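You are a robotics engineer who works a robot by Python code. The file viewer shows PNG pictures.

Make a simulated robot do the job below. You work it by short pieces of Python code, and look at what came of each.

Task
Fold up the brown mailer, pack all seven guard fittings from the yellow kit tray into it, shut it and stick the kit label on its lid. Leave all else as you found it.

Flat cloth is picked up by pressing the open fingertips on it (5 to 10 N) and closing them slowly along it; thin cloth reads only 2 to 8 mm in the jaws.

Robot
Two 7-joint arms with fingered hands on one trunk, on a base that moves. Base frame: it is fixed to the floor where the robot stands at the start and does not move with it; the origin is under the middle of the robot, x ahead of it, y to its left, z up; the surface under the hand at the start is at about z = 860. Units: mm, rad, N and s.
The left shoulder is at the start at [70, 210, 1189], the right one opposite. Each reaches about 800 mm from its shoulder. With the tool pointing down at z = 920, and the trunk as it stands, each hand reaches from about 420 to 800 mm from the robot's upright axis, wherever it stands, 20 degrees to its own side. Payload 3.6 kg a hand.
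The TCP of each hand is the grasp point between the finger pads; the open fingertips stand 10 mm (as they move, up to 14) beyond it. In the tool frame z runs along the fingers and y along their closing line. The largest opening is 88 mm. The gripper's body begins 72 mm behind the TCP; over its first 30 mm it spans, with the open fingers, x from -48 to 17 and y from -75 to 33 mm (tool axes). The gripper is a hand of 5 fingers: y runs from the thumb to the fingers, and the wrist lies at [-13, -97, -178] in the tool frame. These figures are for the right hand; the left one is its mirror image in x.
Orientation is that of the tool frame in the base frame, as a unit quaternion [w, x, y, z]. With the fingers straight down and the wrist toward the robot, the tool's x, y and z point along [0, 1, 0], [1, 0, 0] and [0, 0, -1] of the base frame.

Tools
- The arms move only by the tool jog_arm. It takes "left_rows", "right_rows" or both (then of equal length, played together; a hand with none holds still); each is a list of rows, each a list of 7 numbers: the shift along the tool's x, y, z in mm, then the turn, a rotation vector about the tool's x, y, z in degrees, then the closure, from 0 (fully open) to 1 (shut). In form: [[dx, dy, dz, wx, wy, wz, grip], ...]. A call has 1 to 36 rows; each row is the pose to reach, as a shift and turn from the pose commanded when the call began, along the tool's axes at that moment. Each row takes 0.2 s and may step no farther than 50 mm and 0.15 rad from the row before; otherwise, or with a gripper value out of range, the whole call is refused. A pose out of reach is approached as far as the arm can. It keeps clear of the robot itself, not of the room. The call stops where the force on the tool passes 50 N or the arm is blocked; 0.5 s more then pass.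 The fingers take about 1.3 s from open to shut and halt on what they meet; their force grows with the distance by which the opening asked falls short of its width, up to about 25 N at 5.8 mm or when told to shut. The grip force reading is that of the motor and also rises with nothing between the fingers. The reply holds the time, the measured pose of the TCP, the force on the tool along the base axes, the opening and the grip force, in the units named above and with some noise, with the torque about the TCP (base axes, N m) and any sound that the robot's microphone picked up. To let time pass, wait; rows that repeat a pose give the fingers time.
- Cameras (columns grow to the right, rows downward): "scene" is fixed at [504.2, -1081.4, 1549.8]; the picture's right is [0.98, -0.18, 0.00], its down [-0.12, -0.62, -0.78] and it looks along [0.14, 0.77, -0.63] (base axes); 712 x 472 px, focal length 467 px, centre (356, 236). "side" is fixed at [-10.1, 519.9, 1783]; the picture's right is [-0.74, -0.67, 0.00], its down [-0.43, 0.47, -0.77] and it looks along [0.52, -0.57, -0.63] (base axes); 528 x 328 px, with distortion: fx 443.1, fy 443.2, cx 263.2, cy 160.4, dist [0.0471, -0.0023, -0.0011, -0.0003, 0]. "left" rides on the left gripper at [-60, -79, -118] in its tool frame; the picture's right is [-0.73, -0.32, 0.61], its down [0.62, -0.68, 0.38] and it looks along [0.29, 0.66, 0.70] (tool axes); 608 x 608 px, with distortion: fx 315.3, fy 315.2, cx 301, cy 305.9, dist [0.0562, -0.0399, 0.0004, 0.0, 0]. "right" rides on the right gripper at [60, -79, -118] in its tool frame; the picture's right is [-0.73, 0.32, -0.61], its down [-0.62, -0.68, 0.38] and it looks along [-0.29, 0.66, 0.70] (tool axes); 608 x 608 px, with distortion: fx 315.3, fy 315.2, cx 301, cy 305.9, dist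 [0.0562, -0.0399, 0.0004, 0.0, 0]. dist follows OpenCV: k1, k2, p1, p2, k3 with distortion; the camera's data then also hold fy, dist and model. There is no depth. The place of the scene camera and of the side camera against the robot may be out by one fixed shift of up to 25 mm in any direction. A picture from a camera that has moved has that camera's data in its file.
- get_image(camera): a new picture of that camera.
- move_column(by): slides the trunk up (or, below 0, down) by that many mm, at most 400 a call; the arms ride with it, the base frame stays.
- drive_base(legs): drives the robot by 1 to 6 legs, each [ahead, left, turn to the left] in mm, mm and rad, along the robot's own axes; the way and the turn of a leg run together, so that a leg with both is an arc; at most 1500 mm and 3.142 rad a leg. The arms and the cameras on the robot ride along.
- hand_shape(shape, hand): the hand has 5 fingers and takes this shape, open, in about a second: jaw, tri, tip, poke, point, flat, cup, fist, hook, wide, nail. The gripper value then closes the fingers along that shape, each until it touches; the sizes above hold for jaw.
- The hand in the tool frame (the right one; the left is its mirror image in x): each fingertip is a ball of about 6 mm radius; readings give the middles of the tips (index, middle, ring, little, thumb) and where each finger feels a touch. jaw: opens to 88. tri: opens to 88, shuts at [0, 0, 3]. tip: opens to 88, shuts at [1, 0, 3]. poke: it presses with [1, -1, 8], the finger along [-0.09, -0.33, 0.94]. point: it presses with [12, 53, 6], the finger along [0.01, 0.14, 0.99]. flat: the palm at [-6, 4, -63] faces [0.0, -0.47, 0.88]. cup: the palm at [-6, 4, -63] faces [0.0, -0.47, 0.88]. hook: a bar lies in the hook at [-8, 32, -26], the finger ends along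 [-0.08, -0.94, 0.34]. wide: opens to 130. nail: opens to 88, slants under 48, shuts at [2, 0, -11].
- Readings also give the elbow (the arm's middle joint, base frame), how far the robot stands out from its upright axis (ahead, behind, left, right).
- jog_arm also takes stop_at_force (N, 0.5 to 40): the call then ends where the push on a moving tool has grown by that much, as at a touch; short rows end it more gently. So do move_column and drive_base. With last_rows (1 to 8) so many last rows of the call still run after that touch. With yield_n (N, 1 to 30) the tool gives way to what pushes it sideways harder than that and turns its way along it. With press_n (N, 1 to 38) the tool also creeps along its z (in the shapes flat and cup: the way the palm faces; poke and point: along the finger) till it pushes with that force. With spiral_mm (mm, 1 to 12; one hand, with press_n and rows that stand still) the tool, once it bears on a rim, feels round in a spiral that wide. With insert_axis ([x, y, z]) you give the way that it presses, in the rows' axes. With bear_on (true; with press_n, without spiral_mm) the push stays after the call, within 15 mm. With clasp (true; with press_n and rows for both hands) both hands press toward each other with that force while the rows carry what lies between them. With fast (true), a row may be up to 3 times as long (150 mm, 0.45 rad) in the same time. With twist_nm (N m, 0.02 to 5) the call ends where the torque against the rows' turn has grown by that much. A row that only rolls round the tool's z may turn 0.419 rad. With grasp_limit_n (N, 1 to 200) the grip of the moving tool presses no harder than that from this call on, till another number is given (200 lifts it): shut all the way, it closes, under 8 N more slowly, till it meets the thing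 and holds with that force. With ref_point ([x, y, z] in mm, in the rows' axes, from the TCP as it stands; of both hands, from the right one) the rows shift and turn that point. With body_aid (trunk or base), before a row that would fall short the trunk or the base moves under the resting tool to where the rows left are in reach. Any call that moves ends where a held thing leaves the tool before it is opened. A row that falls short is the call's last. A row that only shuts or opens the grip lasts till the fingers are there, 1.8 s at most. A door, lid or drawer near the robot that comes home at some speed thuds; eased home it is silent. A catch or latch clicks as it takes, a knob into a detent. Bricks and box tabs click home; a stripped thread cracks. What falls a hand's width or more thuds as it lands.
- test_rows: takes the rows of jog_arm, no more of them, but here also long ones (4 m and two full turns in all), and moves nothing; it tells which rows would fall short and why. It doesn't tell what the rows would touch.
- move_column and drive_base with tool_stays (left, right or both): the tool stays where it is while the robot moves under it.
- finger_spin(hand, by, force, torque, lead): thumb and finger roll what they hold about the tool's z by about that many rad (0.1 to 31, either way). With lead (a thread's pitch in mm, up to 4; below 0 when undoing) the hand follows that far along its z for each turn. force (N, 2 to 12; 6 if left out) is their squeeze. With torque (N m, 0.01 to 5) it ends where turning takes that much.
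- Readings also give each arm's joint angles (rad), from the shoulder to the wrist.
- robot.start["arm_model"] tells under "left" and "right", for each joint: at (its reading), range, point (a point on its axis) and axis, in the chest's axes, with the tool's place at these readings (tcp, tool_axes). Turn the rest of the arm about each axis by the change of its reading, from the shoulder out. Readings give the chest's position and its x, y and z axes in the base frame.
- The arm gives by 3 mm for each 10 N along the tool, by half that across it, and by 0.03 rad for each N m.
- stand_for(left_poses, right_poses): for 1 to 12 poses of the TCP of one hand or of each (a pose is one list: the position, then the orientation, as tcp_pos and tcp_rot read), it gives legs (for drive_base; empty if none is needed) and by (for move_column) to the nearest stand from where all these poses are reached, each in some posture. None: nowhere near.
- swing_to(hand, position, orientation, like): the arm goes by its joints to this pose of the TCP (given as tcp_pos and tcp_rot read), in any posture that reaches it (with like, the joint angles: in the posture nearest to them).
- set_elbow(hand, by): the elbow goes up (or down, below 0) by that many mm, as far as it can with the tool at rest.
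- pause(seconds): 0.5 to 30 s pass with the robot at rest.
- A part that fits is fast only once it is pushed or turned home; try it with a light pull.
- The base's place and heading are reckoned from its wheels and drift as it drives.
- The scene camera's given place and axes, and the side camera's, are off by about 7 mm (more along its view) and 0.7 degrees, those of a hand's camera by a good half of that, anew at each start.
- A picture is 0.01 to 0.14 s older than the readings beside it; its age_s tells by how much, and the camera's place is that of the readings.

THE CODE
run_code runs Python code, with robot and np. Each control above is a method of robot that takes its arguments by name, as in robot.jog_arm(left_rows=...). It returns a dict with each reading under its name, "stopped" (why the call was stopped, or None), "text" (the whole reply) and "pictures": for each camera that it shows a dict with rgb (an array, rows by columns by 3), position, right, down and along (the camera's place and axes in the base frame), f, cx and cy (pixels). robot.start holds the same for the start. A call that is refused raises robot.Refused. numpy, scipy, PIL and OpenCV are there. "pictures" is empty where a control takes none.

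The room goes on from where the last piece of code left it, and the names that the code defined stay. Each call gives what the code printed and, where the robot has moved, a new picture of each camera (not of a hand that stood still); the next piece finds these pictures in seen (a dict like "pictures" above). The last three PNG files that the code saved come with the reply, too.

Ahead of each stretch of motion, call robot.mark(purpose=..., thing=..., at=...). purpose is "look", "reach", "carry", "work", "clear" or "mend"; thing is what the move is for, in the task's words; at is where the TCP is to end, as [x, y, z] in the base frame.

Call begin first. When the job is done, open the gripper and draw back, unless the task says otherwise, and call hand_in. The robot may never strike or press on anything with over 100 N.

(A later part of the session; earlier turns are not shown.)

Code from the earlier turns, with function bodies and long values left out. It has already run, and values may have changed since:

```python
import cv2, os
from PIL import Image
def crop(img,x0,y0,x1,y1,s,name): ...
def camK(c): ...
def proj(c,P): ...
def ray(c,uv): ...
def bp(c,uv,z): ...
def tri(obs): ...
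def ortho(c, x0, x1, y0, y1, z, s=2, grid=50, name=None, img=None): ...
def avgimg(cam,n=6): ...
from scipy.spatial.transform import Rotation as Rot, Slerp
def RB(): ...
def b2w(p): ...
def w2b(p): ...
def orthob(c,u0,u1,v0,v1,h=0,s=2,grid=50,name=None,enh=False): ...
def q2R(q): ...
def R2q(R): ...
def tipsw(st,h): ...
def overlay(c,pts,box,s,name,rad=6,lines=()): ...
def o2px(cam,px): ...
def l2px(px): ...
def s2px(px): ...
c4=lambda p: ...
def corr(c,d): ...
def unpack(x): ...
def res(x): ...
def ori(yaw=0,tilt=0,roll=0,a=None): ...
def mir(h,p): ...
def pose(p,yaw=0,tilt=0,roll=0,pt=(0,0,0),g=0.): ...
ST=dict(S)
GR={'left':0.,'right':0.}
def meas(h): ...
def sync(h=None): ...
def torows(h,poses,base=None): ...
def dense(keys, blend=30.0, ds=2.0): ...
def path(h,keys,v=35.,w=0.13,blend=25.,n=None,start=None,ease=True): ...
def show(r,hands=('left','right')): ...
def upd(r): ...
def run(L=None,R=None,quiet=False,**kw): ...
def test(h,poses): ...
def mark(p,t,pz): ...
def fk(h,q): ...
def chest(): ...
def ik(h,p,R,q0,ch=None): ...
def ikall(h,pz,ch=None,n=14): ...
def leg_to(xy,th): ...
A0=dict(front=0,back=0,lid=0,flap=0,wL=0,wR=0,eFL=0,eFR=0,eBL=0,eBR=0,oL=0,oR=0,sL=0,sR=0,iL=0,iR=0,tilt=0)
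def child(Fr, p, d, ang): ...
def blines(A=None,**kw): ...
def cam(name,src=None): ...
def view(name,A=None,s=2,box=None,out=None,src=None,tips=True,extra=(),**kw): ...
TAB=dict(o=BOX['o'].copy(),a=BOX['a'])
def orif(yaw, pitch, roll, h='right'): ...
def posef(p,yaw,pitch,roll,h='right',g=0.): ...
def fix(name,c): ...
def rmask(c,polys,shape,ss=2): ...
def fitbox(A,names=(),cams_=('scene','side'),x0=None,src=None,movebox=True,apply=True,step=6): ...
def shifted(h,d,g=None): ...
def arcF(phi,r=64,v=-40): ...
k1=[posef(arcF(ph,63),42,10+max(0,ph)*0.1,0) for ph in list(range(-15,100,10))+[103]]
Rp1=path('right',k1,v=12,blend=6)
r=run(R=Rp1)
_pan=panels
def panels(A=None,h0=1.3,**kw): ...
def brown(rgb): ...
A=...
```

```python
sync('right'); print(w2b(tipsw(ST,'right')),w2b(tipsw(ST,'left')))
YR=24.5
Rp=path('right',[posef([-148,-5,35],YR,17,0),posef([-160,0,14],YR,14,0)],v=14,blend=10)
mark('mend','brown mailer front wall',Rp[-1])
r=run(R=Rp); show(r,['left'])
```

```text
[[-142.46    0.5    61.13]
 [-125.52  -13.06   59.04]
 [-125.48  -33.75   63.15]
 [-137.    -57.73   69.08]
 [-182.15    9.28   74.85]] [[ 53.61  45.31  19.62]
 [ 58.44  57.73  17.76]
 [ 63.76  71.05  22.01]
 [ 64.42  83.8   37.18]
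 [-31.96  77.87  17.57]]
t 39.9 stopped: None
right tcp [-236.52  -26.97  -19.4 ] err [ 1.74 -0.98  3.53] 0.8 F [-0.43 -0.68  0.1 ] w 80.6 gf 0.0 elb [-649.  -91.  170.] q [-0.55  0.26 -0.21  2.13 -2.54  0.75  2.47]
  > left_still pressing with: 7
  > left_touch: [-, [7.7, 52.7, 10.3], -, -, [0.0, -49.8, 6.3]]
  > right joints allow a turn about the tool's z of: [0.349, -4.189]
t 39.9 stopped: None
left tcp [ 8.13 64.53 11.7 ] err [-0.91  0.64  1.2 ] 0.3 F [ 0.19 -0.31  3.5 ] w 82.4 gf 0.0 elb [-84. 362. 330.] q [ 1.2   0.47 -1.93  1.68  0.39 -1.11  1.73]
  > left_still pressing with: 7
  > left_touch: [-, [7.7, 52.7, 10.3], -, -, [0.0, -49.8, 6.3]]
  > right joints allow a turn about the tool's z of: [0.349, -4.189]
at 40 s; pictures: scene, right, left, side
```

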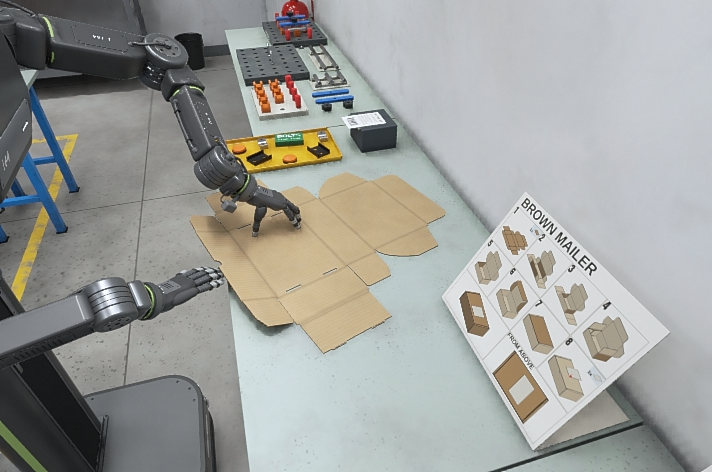

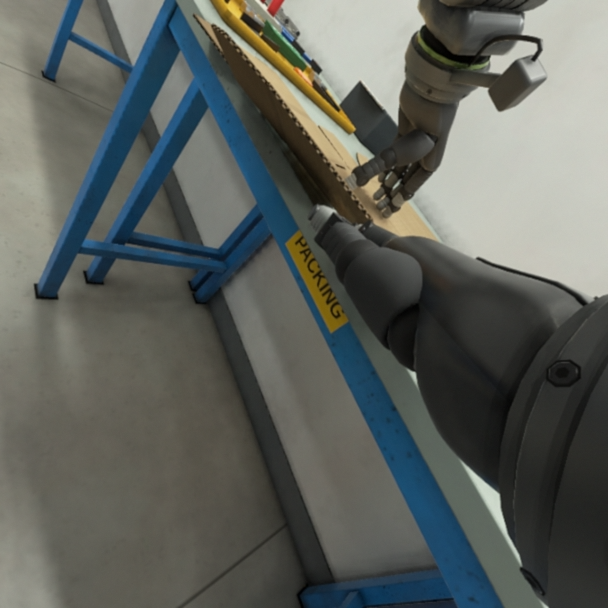

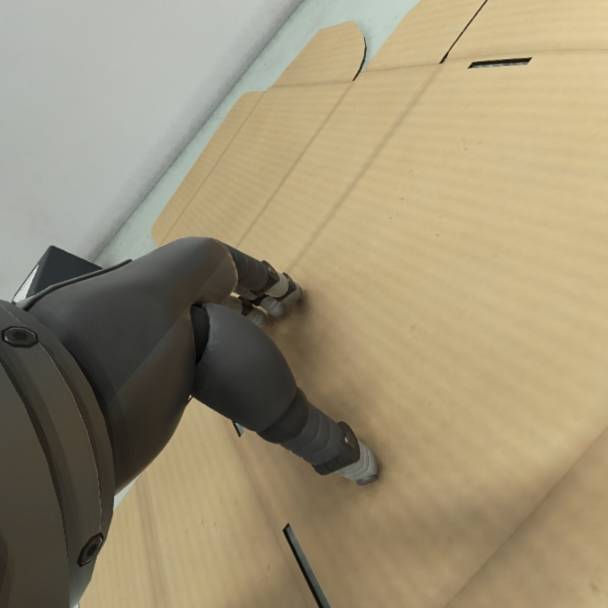

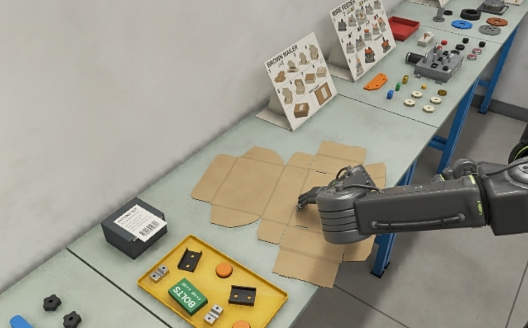

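```python
A=fitbox(dict(front=30),['front'],cams_=('scene','side'),step=5)
print(w2b(tipsw(ST,'right')),w2b(tipsw(ST,'left')))
view('right',A,s=1.5); view('scene',A,box=(150,150,450,390),s=4);
```

```text
fit [-1.18  3.8  -1.21 23.36] box in table frame [-52.02  10.24   0.  ] 18.0 edge -127.7
[[-174.31    8.36   20.73]
 [-156.45   -3.97   18.12]
 [-157.    -24.26   22.05]
 [-165.5   -50.12   27.58]
 [-215.59   15.52   29.96]] [[ 54.13  42.    10.5 ]
 [ 59.67  54.63   9.79]
 [ 64.13  67.79  12.96]
 [ 64.62  80.54  28.14]
 [-38.34  75.11   9.56]]
at 40 s; pictures: right.png, scene.png
```

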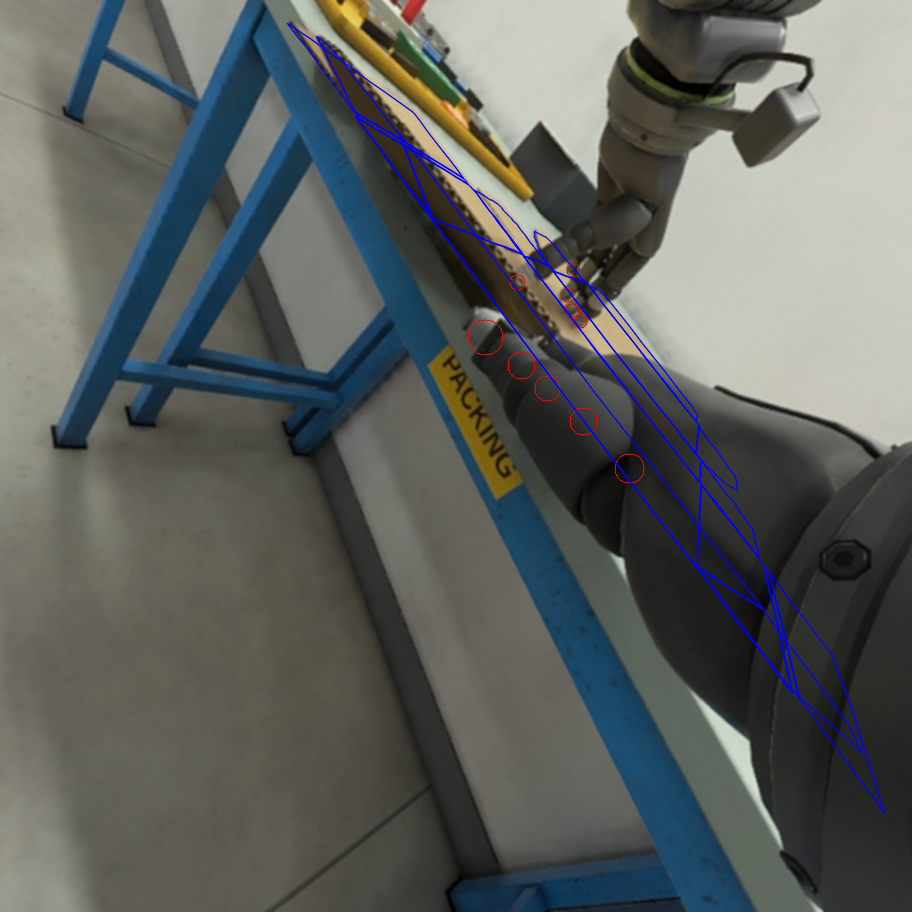

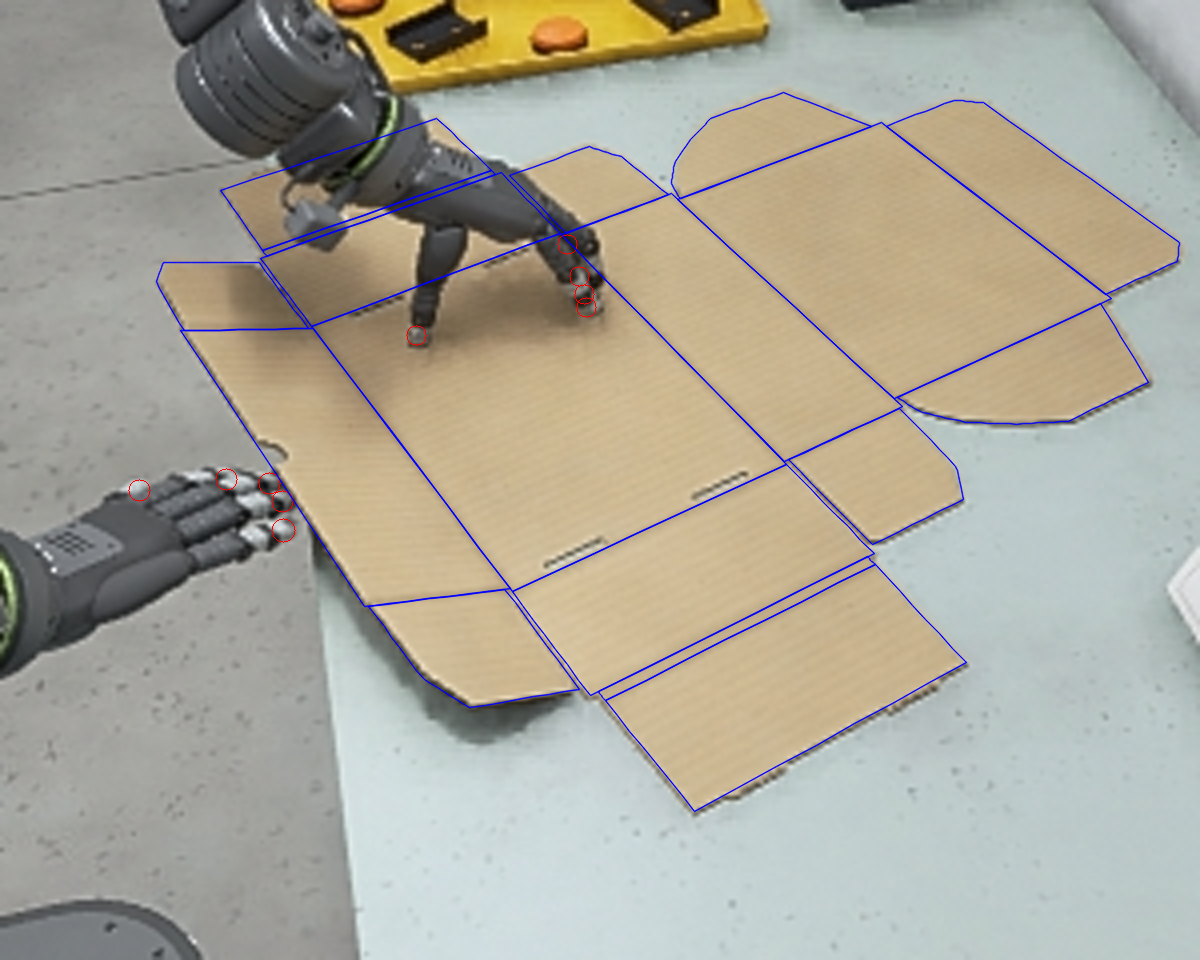

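```python
sync('left')
Lp=path('left',[shifted('left',[0,0,18],0.1),pose([0,0,45],-70,g=0.9),pose([0,-18,30],-88,g=1),pose([0,-18,17],-88,g=1)],v=35,blend=12)
test('left',Lp)
mark('mend','brown mailer',Lp[-1])
r=run(L=Lp)
r=run(L=[Lp[-1]]*5,press_n=22,bear_on=True)
print(ST['left_fingertips'])
```

```text
every row is in reach
left fingertips at the last pose, as now bent (base frame): [[516.0, -357.0, 872.0], [529.0, -352.0, 871.0], [541.0, -345.0, 874.0], [552.0, -338.0, 890.0], [476.0, -267.0, 873.0]]
t 45.3 stopped: None
left tcp [ -1.18 -19.43  11.8 ] err [-1.18 -1.43 -5.2 ] 0.2 F [0.11 0.72 0.3 ] w 0.0 gf 25.1 elb [-67. 283. 387.] q [ 1.47  0.23 -2.3   1.28 -0.89  0.22  2.45]
  > left joints allow a turn about the tool's z of: [0.873, -0.175]
t 46.5 stopped: None
left tcp [ -0.87 -20.45  11.7 ] err [0. 0. 0.] 0.0 F [-1.2  -0.22 22.9 ] w 0.0 gf 25.1 elb [-69. 281. 383.] q [ 1.45  0.23 -2.28  1.25 -0.88  0.23  2.43]
  > left_mean force: [-0.93, -0.15, 15.07]
  > left_still pressing with: 22
  > right_mean force: [0.1, 0.37, -0.08]
  > left joints allow a turn about the tool's z of: [0.873, -0.175]
[[-5.5, -1.0, 2.2], [8.5, 2.4, 1.8], [23.6, 2.7, -0.1], [36.1, 3.9, -9.9], [1.4, 2.7, -0.3]]
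at 47 s; pictures: scene, left, side
```

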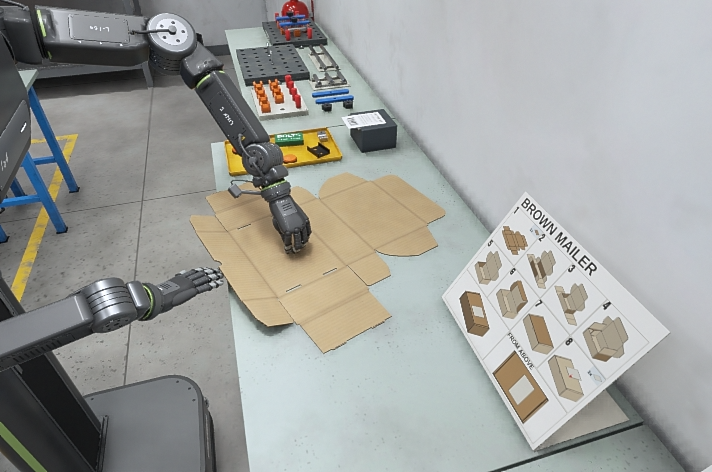

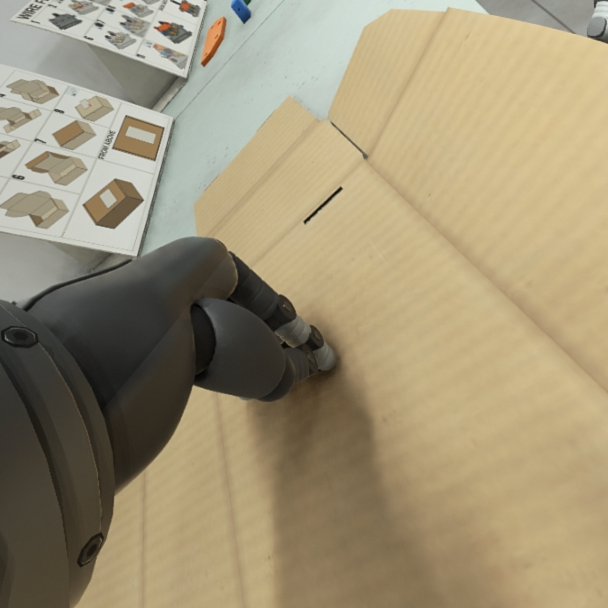

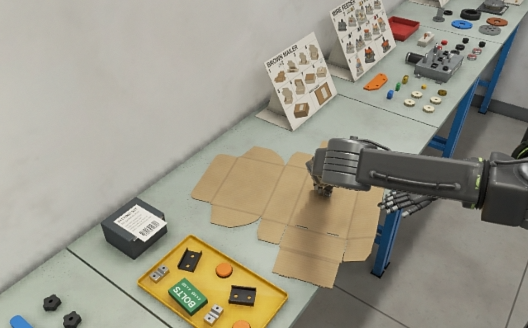

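```python
sync('right')
k1=[posef(arcF(ph,64,-22),YR,max(13,min(28,13+(ph-60)*0.3)),0) for ph in list(range(15,110,10))+[113]]
Rp1=path('right',k1,v=11,blend=6)
test('right',Rp1)
mark('work','brown mailer front wall',Rp1[-1])
r=run(R=Rp1); show(r,['left'])
print(w2b(tipsw(ST,'right')))
```

```text
every row is in reach
right fingertips at the last pose, as now bent (base frame): [[430.0, -331.0, 924.0], [450.0, -336.0, 919.0], [459.0, -353.0, 922.0], [463.0, -379.0, 934.0], [391.0, -339.0, 941.0]]
t 49.7 stopped: None
right tcp [-139.93  -49.71   45.7 ] err [1.24 0.98 1.79] 0.5 F [-2.27  0.81  2.  ] w 80.6 gf 0.0 elb [-503. -140.  138.] q [-0.03  0.25 -0.36  2.09 -2.73  1.33  2.88]
  > left_still pressing with: 22
  > right_touch: [-, [-10.6, 95.9, -16.2], [-31.5, 89.7, -23.7], -, -]
  > right joints allow a turn about the tool's z of: [0.0, -5.76]
t 49.7 stopped: None
left tcp [ -0.87 -20.45  11.7 ] err [0. 0. 0.] 0.0 F [-0.6  -0.83 21.7 ] w 0.0 gf 24.9 elb [-69. 281. 383.] q [ 1.44  0.23 -2.28  1.25 -0.88  0.23  2.43]
  > left_still pressing with: 22
  > right_touch: [-, [-10.6, 95.9, -16.2], [-31.5, 89.7, -23.7], -, -]
  > right joints allow a turn about the tool's z of: [0.0, -5.76]
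[[ -71.62   -7.11   67.22]
 [ -55.17  -19.58   64.06]
 [ -51.94  -39.55   68.41]
 [ -62.91  -64.6    77.37]
 [-109.84    2.     84.44]]
at 50 s; pictures: scene, right, side
```

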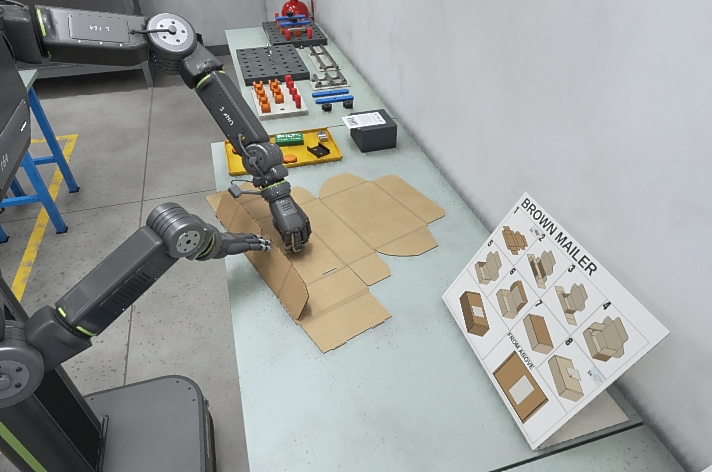

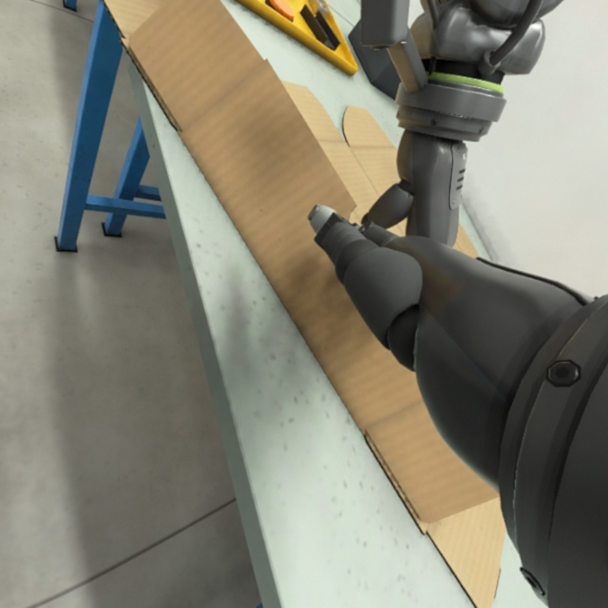

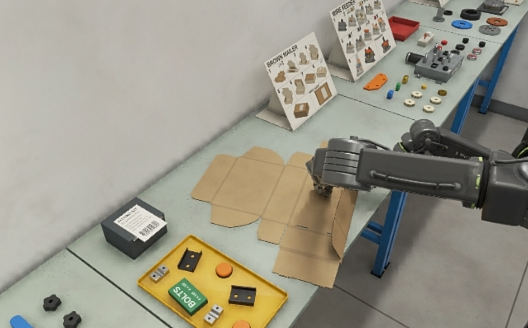

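```python
A=fitbox(dict(front=115),['front'],cams_=('scene','side'),step=5)
print(w2b(tipsw(ST,'right')),w2b(tipsw(ST,'left')))
view('left',A,s=1.5);view('right',A,s=1.5); view('scene',A,box=(150,150,450,390),s=4);
```

```text
fit [  0.03  -0.01  -0.16 117.57] box in table frame [-51.99  10.23   0.  ] 17.96 edge -127.8
[[ -71.64   -7.15   67.22]
 [ -55.18  -19.61   64.06]
 [ -51.94  -39.57   68.41]
 [ -62.89  -64.63   77.37]
 [-109.87    1.93   84.44]] [[ -6.41 -19.64   9.47]
 [  7.7  -22.54   9.95]
 [ 22.79 -22.3   11.93]
 [ 35.28 -23.    21.8 ]
 [  0.6  -23.08  12.02]]
at 50 s; pictures: left.png, right.png, scene.png
```

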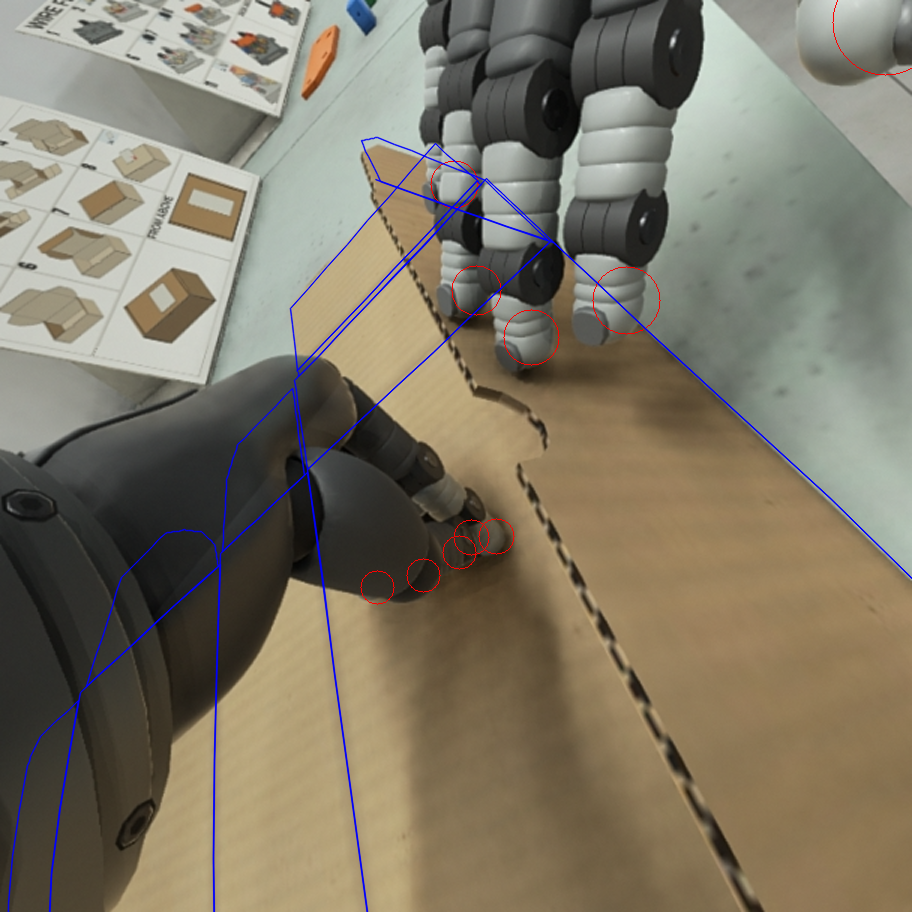

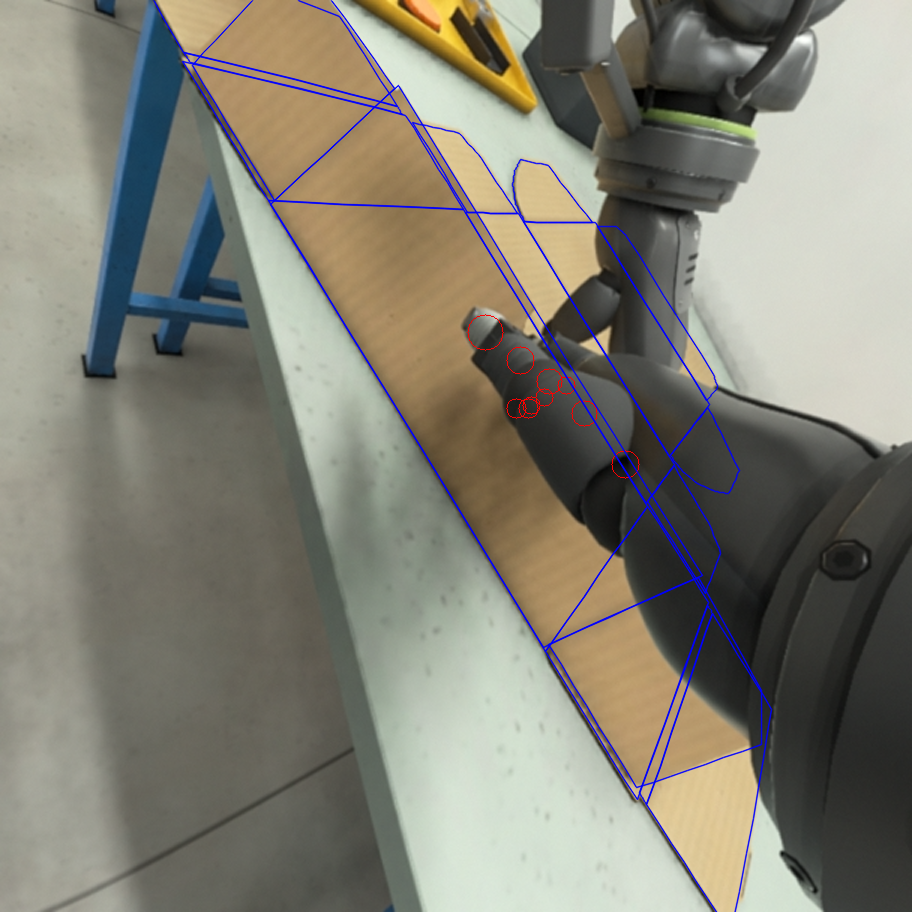

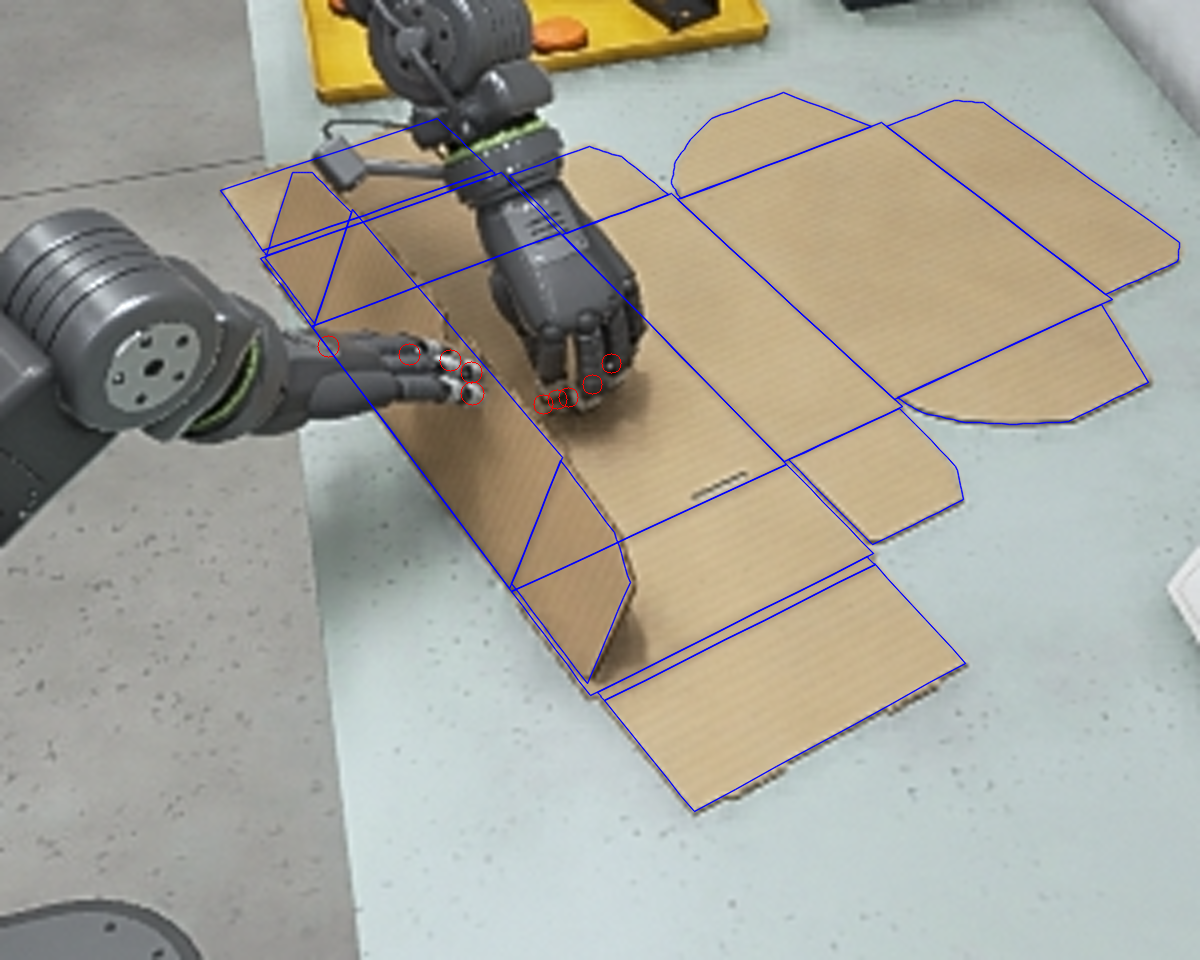

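```python
def caps(a,b,r1,r2,n=4): return [(np.array(a,float)*(1-t)+np.array(b,float)*t,r1*(1-t)+r2*t) for t in np.linspace(0,1,n)]
def handmodel(shape,g=0.):
    M={}
    mcp={'index':(8,20,-55),'middle':(-9,23,-52),'ring':(-25,20,-54),'little':(-39,14,-60)}
    if shape=='flat':
        tips={'index':(10,83,-21),'middle':(-9,89,-17),'ring':(-27,82,-21),'little':(-46,64,-30)}
        for k in mcp: M[k]=caps(mcp[k],tips[k],9.5,6.5,7)
        M['thumb']=caps((15,-30,-88),(34,10,-60),15,12,4)+caps((34,10,-60),(37,48,-38),10,7,4)
    else:
        tips={'index':(5,49,2.5),'middle':(-9,50,3),'ring':(-23,50,0),'little':(-36,48,-16)}
        for k in mcp:
            t=np.array(tips[k],float); t[1]-=46*g
            m=np.array(mcp[k],float); L=72 if k!='little' else 62
            d=t-m; dl=np.linalg.norm(d); nrm=np.array([0,d[2],-d[1]])/dl; bul=0.75*np.sqrt(max(L*L-dl*dl,0))/2
            pip=m+d*.45+nrm*bul; dip=m+d*.76+nrm*bul*.7
            M[k]=caps(m,pip,9.5,9,4)+caps(pip,dip,9,7.5,3)+caps(dip,t,7.5,6.5,3)
        ty=-50+48*g
        M['thumb']=caps((5,-35,-88),(2,-43+15*g,-48),15,12,4)+caps((2,-43+15*g,-48),(0,-47+35*g,-21),10,9.5,3)+caps((0,-47+35*g,-21),(0,ty,1),9,6.5,3)
    M['palm']=sum([caps((x0,-40,-105),(x1,18,-56),16,12,5) for x0,x1 in ((2,6),(-13,-10),(-28,-25),(-30,-37))],[])
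    ax=np.array([0,.605,.796]); e1=np.array([1.,0,0]); e2=np.cross(ax,e1); c=np.array([-13,-55,-122.])
    M['flange']=[(c+25*(np.cos(t)*e1+np.sin(t)*e2),15) for t in np.arange(12)*np.pi/6]
    M['wrist']=[(np.array([-13,-80,-156.]),42),(np.array([-13,-97,-178.]),50)]
    M['cam']=[(np.array([63,-86,-125.]),23)]+caps((25,-66,-132),(55,-86,-130),7,7,3)
    return M
def hworld(h,pz,shape):
    p,R,g=pz; return {k:(w2b(np.array([mir(h,c) for c,r in v])@R.T+p),np.array([r for c,r in v])) for k,v in handmodel(shape,g).items()}
def pdist(P,poly):
    n=np.cross(poly[1]-poly[0],poly[2]-poly[0]); n/=np.linalg.norm(n); d=(P-poly[0])@n; Q=P-np.outer(d,n)
    sg=[];de=[]
    for a,b in zip(poly,np.roll(poly,-1,0)):
        e=b-a; sg.append(np.cross(e,Q-a)@n); t=np.clip((P-a)@e/(e@e),0,1); de.append(np.linalg.norm(P-a-np.outer(t,e),axis=1))
    sg=np.array(sg); ins=(sg>=0).all(0)|(sg<=0).all(0)
    return np.where(ins,np.abs(d),np.min(de,0))
def clear(h,pz,shape,A,thr=12,skip=(),other=None):
    W=hworld(h,pz,shape); PN=panels(A); out=[]
    for k,(P,r) in W.items():
        for n,poly in PN.items():
            if n in skip: continue
            d=(pdist(P,poly)-r-1.1).min()
            if d<thr: out.append((round(float(d)),k,n))
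        tw=(b2w(P)-TAB['o'])@Rot.from_euler('z',TAB['a']).as_matrix()
        dt=(np.where(tw[:,0]>-183,tw[:,2],np.hypot(tw[:,0]+183,np.maximum(tw[:,2],0)))-r).min()
        if dt<thr and 'table' not in skip: out.append((round(float(dt)),k,'table'))
        if other:
            for k2,(P2,r2) in other.items():
                d=(np.linalg.norm(P[:,None]-P2[None],axis=2)-r[:,None]-r2[None]).min()
                if d<thr+15: out.append((round(float(d)),k,'other '+k2))
    return sorted(out)
def drawhand(name,hs,s=2,box=None,out=None):
    c=cam(name); pts=[];
    hh,ww=c['rgb'].shape[:2]; box=box or (0,0,ww,hh)
    im=overlay(c,[],box,s,None)
    for h,shape in hs:
        for k,(P,r) in hworld(h,(*meas(h),GR[h]),shape).items():
            for p,rr in zip(b2w(P),r):
                d=(p-c['position'])@c['along']
                if d>20: cv2.circle(im,tuple(np.round((proj(c,p)-box[:2]+.5)*s).astype(int).tolist()),int(rr*c['f']/d*s),(255,0,0),1)
    Image.fromarray(im).save(out or name+'.png')
drawhand('scene',[('left','jaw'),('right','flat')],5,(140,110,340,300)); drawhand('right',[('left','jaw')],3,(300,0,608,300))
crop(seen['left']['rgb'],0,50,200,270,5,'card.png')
```

```text
at 50 s; pictures: scene.png, right.png, card.png
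```

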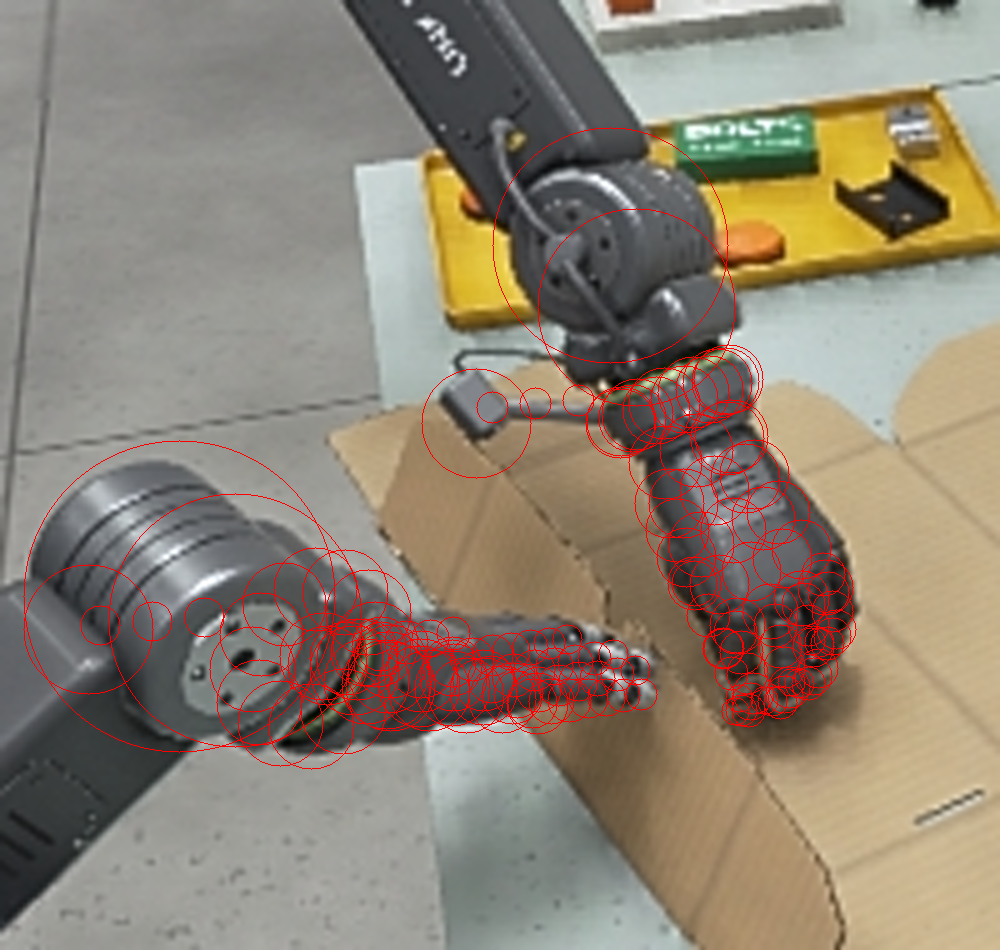

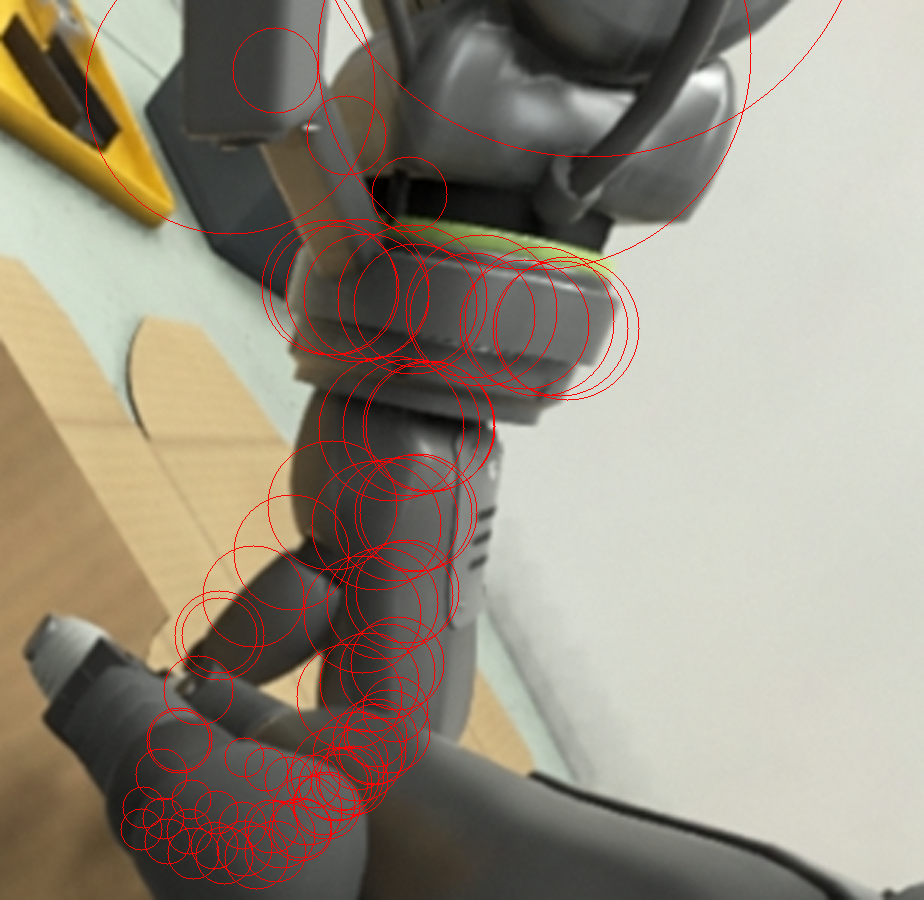

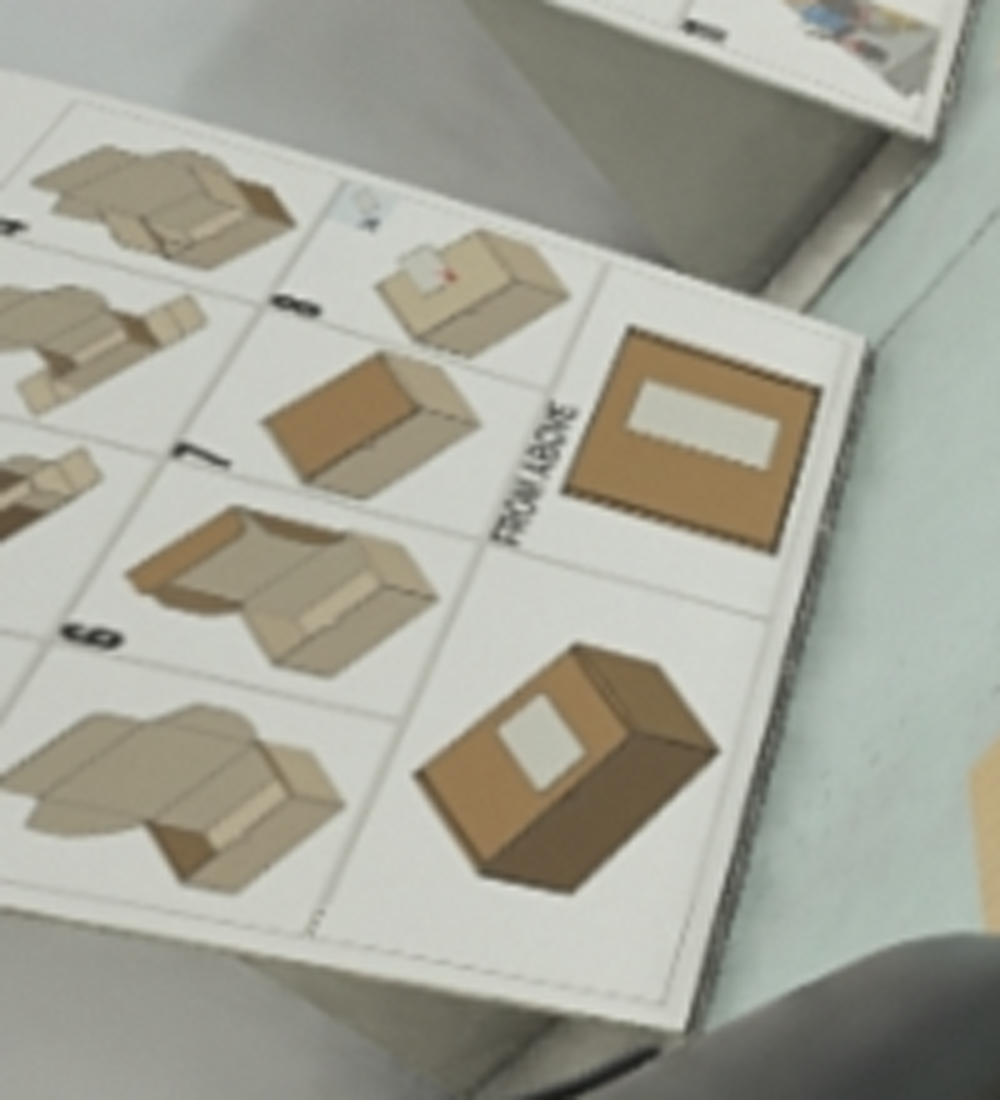

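```python
_hm=handmodel
def handmodel(shape,g=0.):
    M=_hm(shape,g); M['palm']=M['palm']+[(c+np.array([0,5,-6.]),r) for c,r in M['palm']]; return M
Rp=path('right',[posef([-85,-25,66],YR+2,25,0),posef([-125,-40,70],YR+6,22,0)],v=22,blend=10)
mark('clear','brown mailer front wall',Rp[-1])
r=run(R=Rp)
```

```text
t 52.3 stopped: None
right tcp [-201.97  -74.85   43.7 ] err [ 1.89  1.39 -1.14] 0.4 F [-1.17  1.3  -0.2 ] w 80.6 gf 0.0 elb [-582. -175.  162.] q [-0.26  0.44 -0.23  2.23 -2.49  1.14  2.73]
  > left_still pressing with: 22
  > right_touch: [-, -, [-32.0, 85.9, -18.6], -, -]
  > right joints allow a turn about the tool's z of: [0.349, -4.538]
at 52 s; pictures: scene, right, side
```

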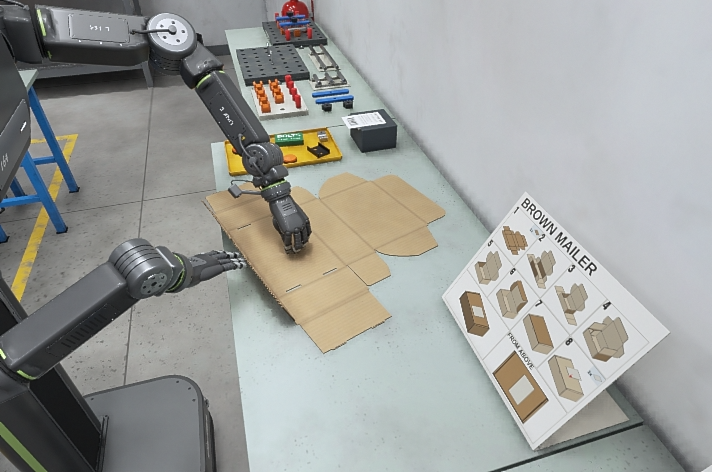

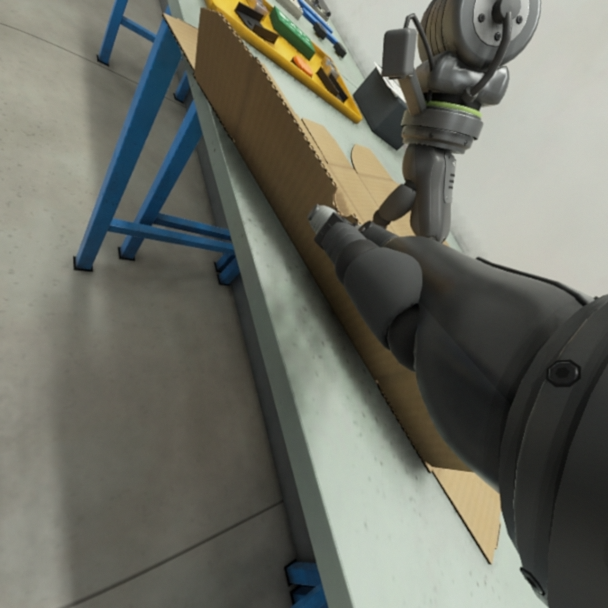

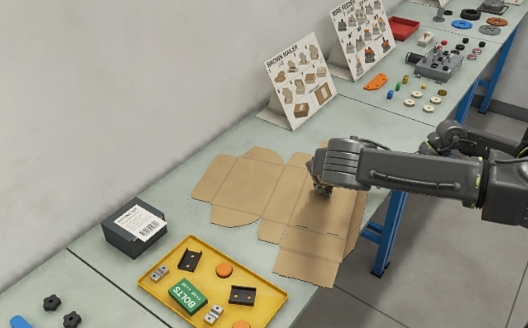

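```python
A=fitbox(dict(front=88),['front'],cams_=('scene','side'),step=5,movebox=False)
view('right',A,s=1.5); view('scene',A,box=(150,150,450,390),s=4);
```

```text
fit [95.5] box in table frame [-51.99  10.23   0.  ] 17.96 edge -127.8
at 52 s; pictures: right.png, scene.png
```

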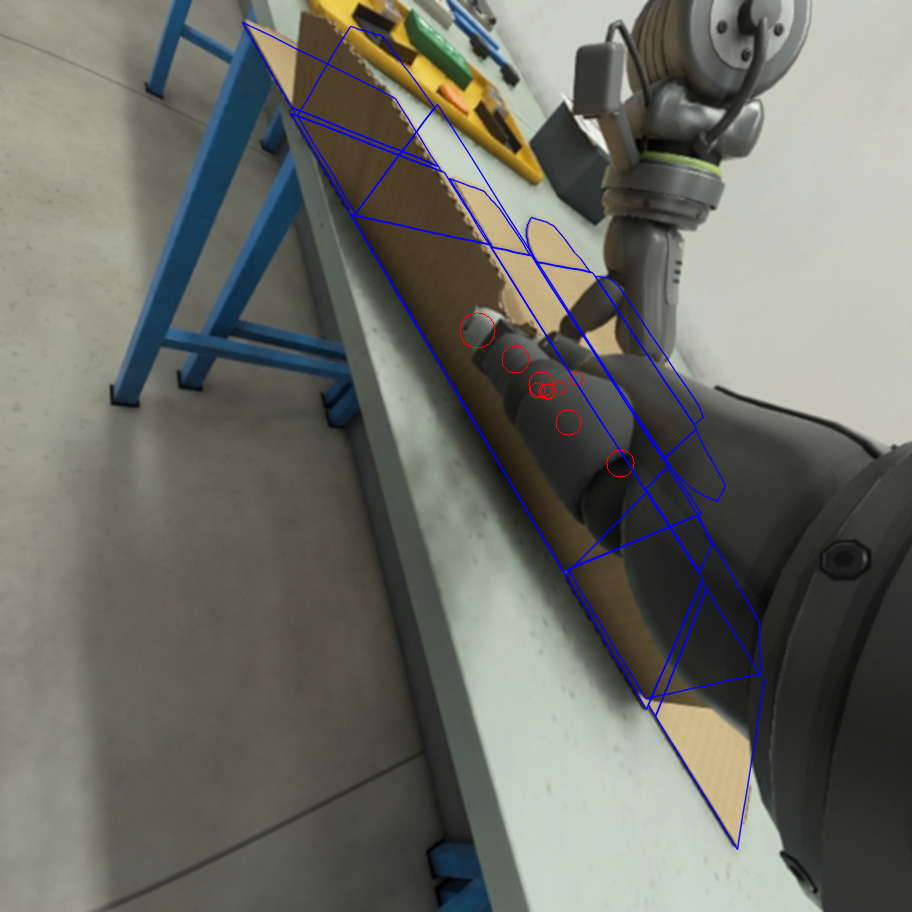

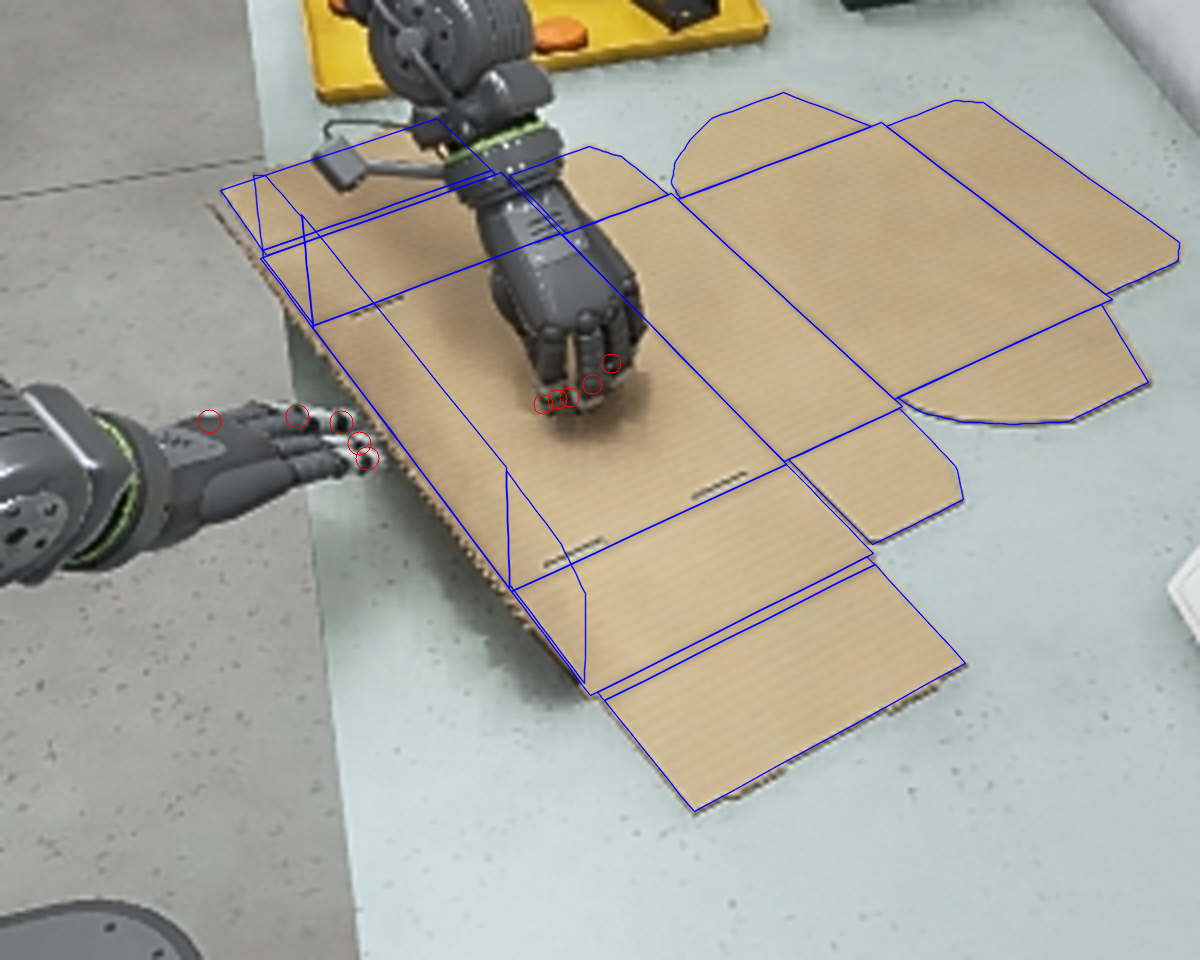

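```python
Rp=path('right',[posef([-146,-35,55],YR+3,20,0)],v=14,blend=10)
mark('clear','brown mailer front wall',Rp[-1])
r=run(R=Rp)
def edgefit(A,name,pan,edge,obs,rng_=(0,180)):
    # angle of joint `name` for which the given polygon edge passes through the picked pixels
    best=[]
    for a in np.arange(*rng_,.5):
        P=panels({**A,name:a})[pan]; p,q=b2w(P[edge]),b2w(P[(edge+1)%len(P)]); e=0
        for c,uv in obs:
            t,v=ray(c,uv); n=np.cross(v[0],q-p); e+=((p-t)@n/np.linalg.norm(n))**2
        best.append((e,a))
    return sorted(best)[0]
```

```text
t 53.6 stopped: None
right tcp [-224.63  -64.77   24.4 ] err [ 1.2   1.87 -2.44] 0.2 F [-0.08  1.03  0.5 ] w 80.6 gf 0.0 elb [-618. -141.  164.] q [-0.41  0.36 -0.18  2.24 -2.54  1.04  2.65]
  > left_still pressing with: 22
  > right joints allow a turn about the tool's z of: [0.349, -4.363]
at 54 s; pictures: scene, right, side
```

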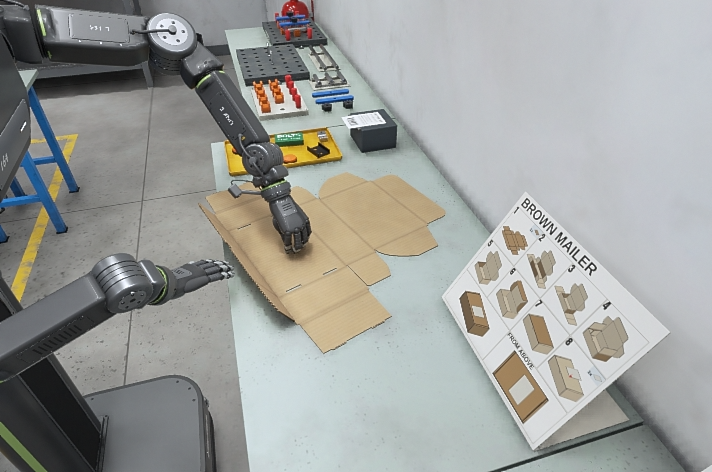

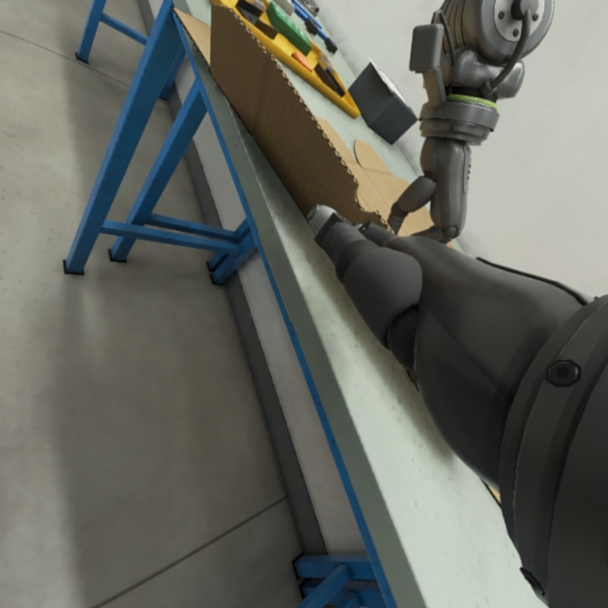

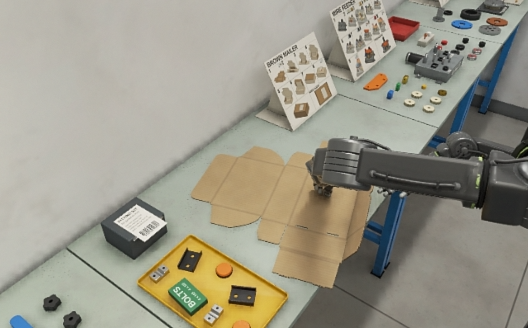

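```python
A=fitbox(dict(front=55),['front'],cams_=('scene',),step=5,movebox=False)
view('right',A,s=1.5); view('scene',A,box=(150,150,450,390),s=4);
```

```text
fit [58.28] box in table frame [-51.99  10.23   0.  ] 17.96 edge -127.8
at 54 s; pictures: right.png, scene.png
```

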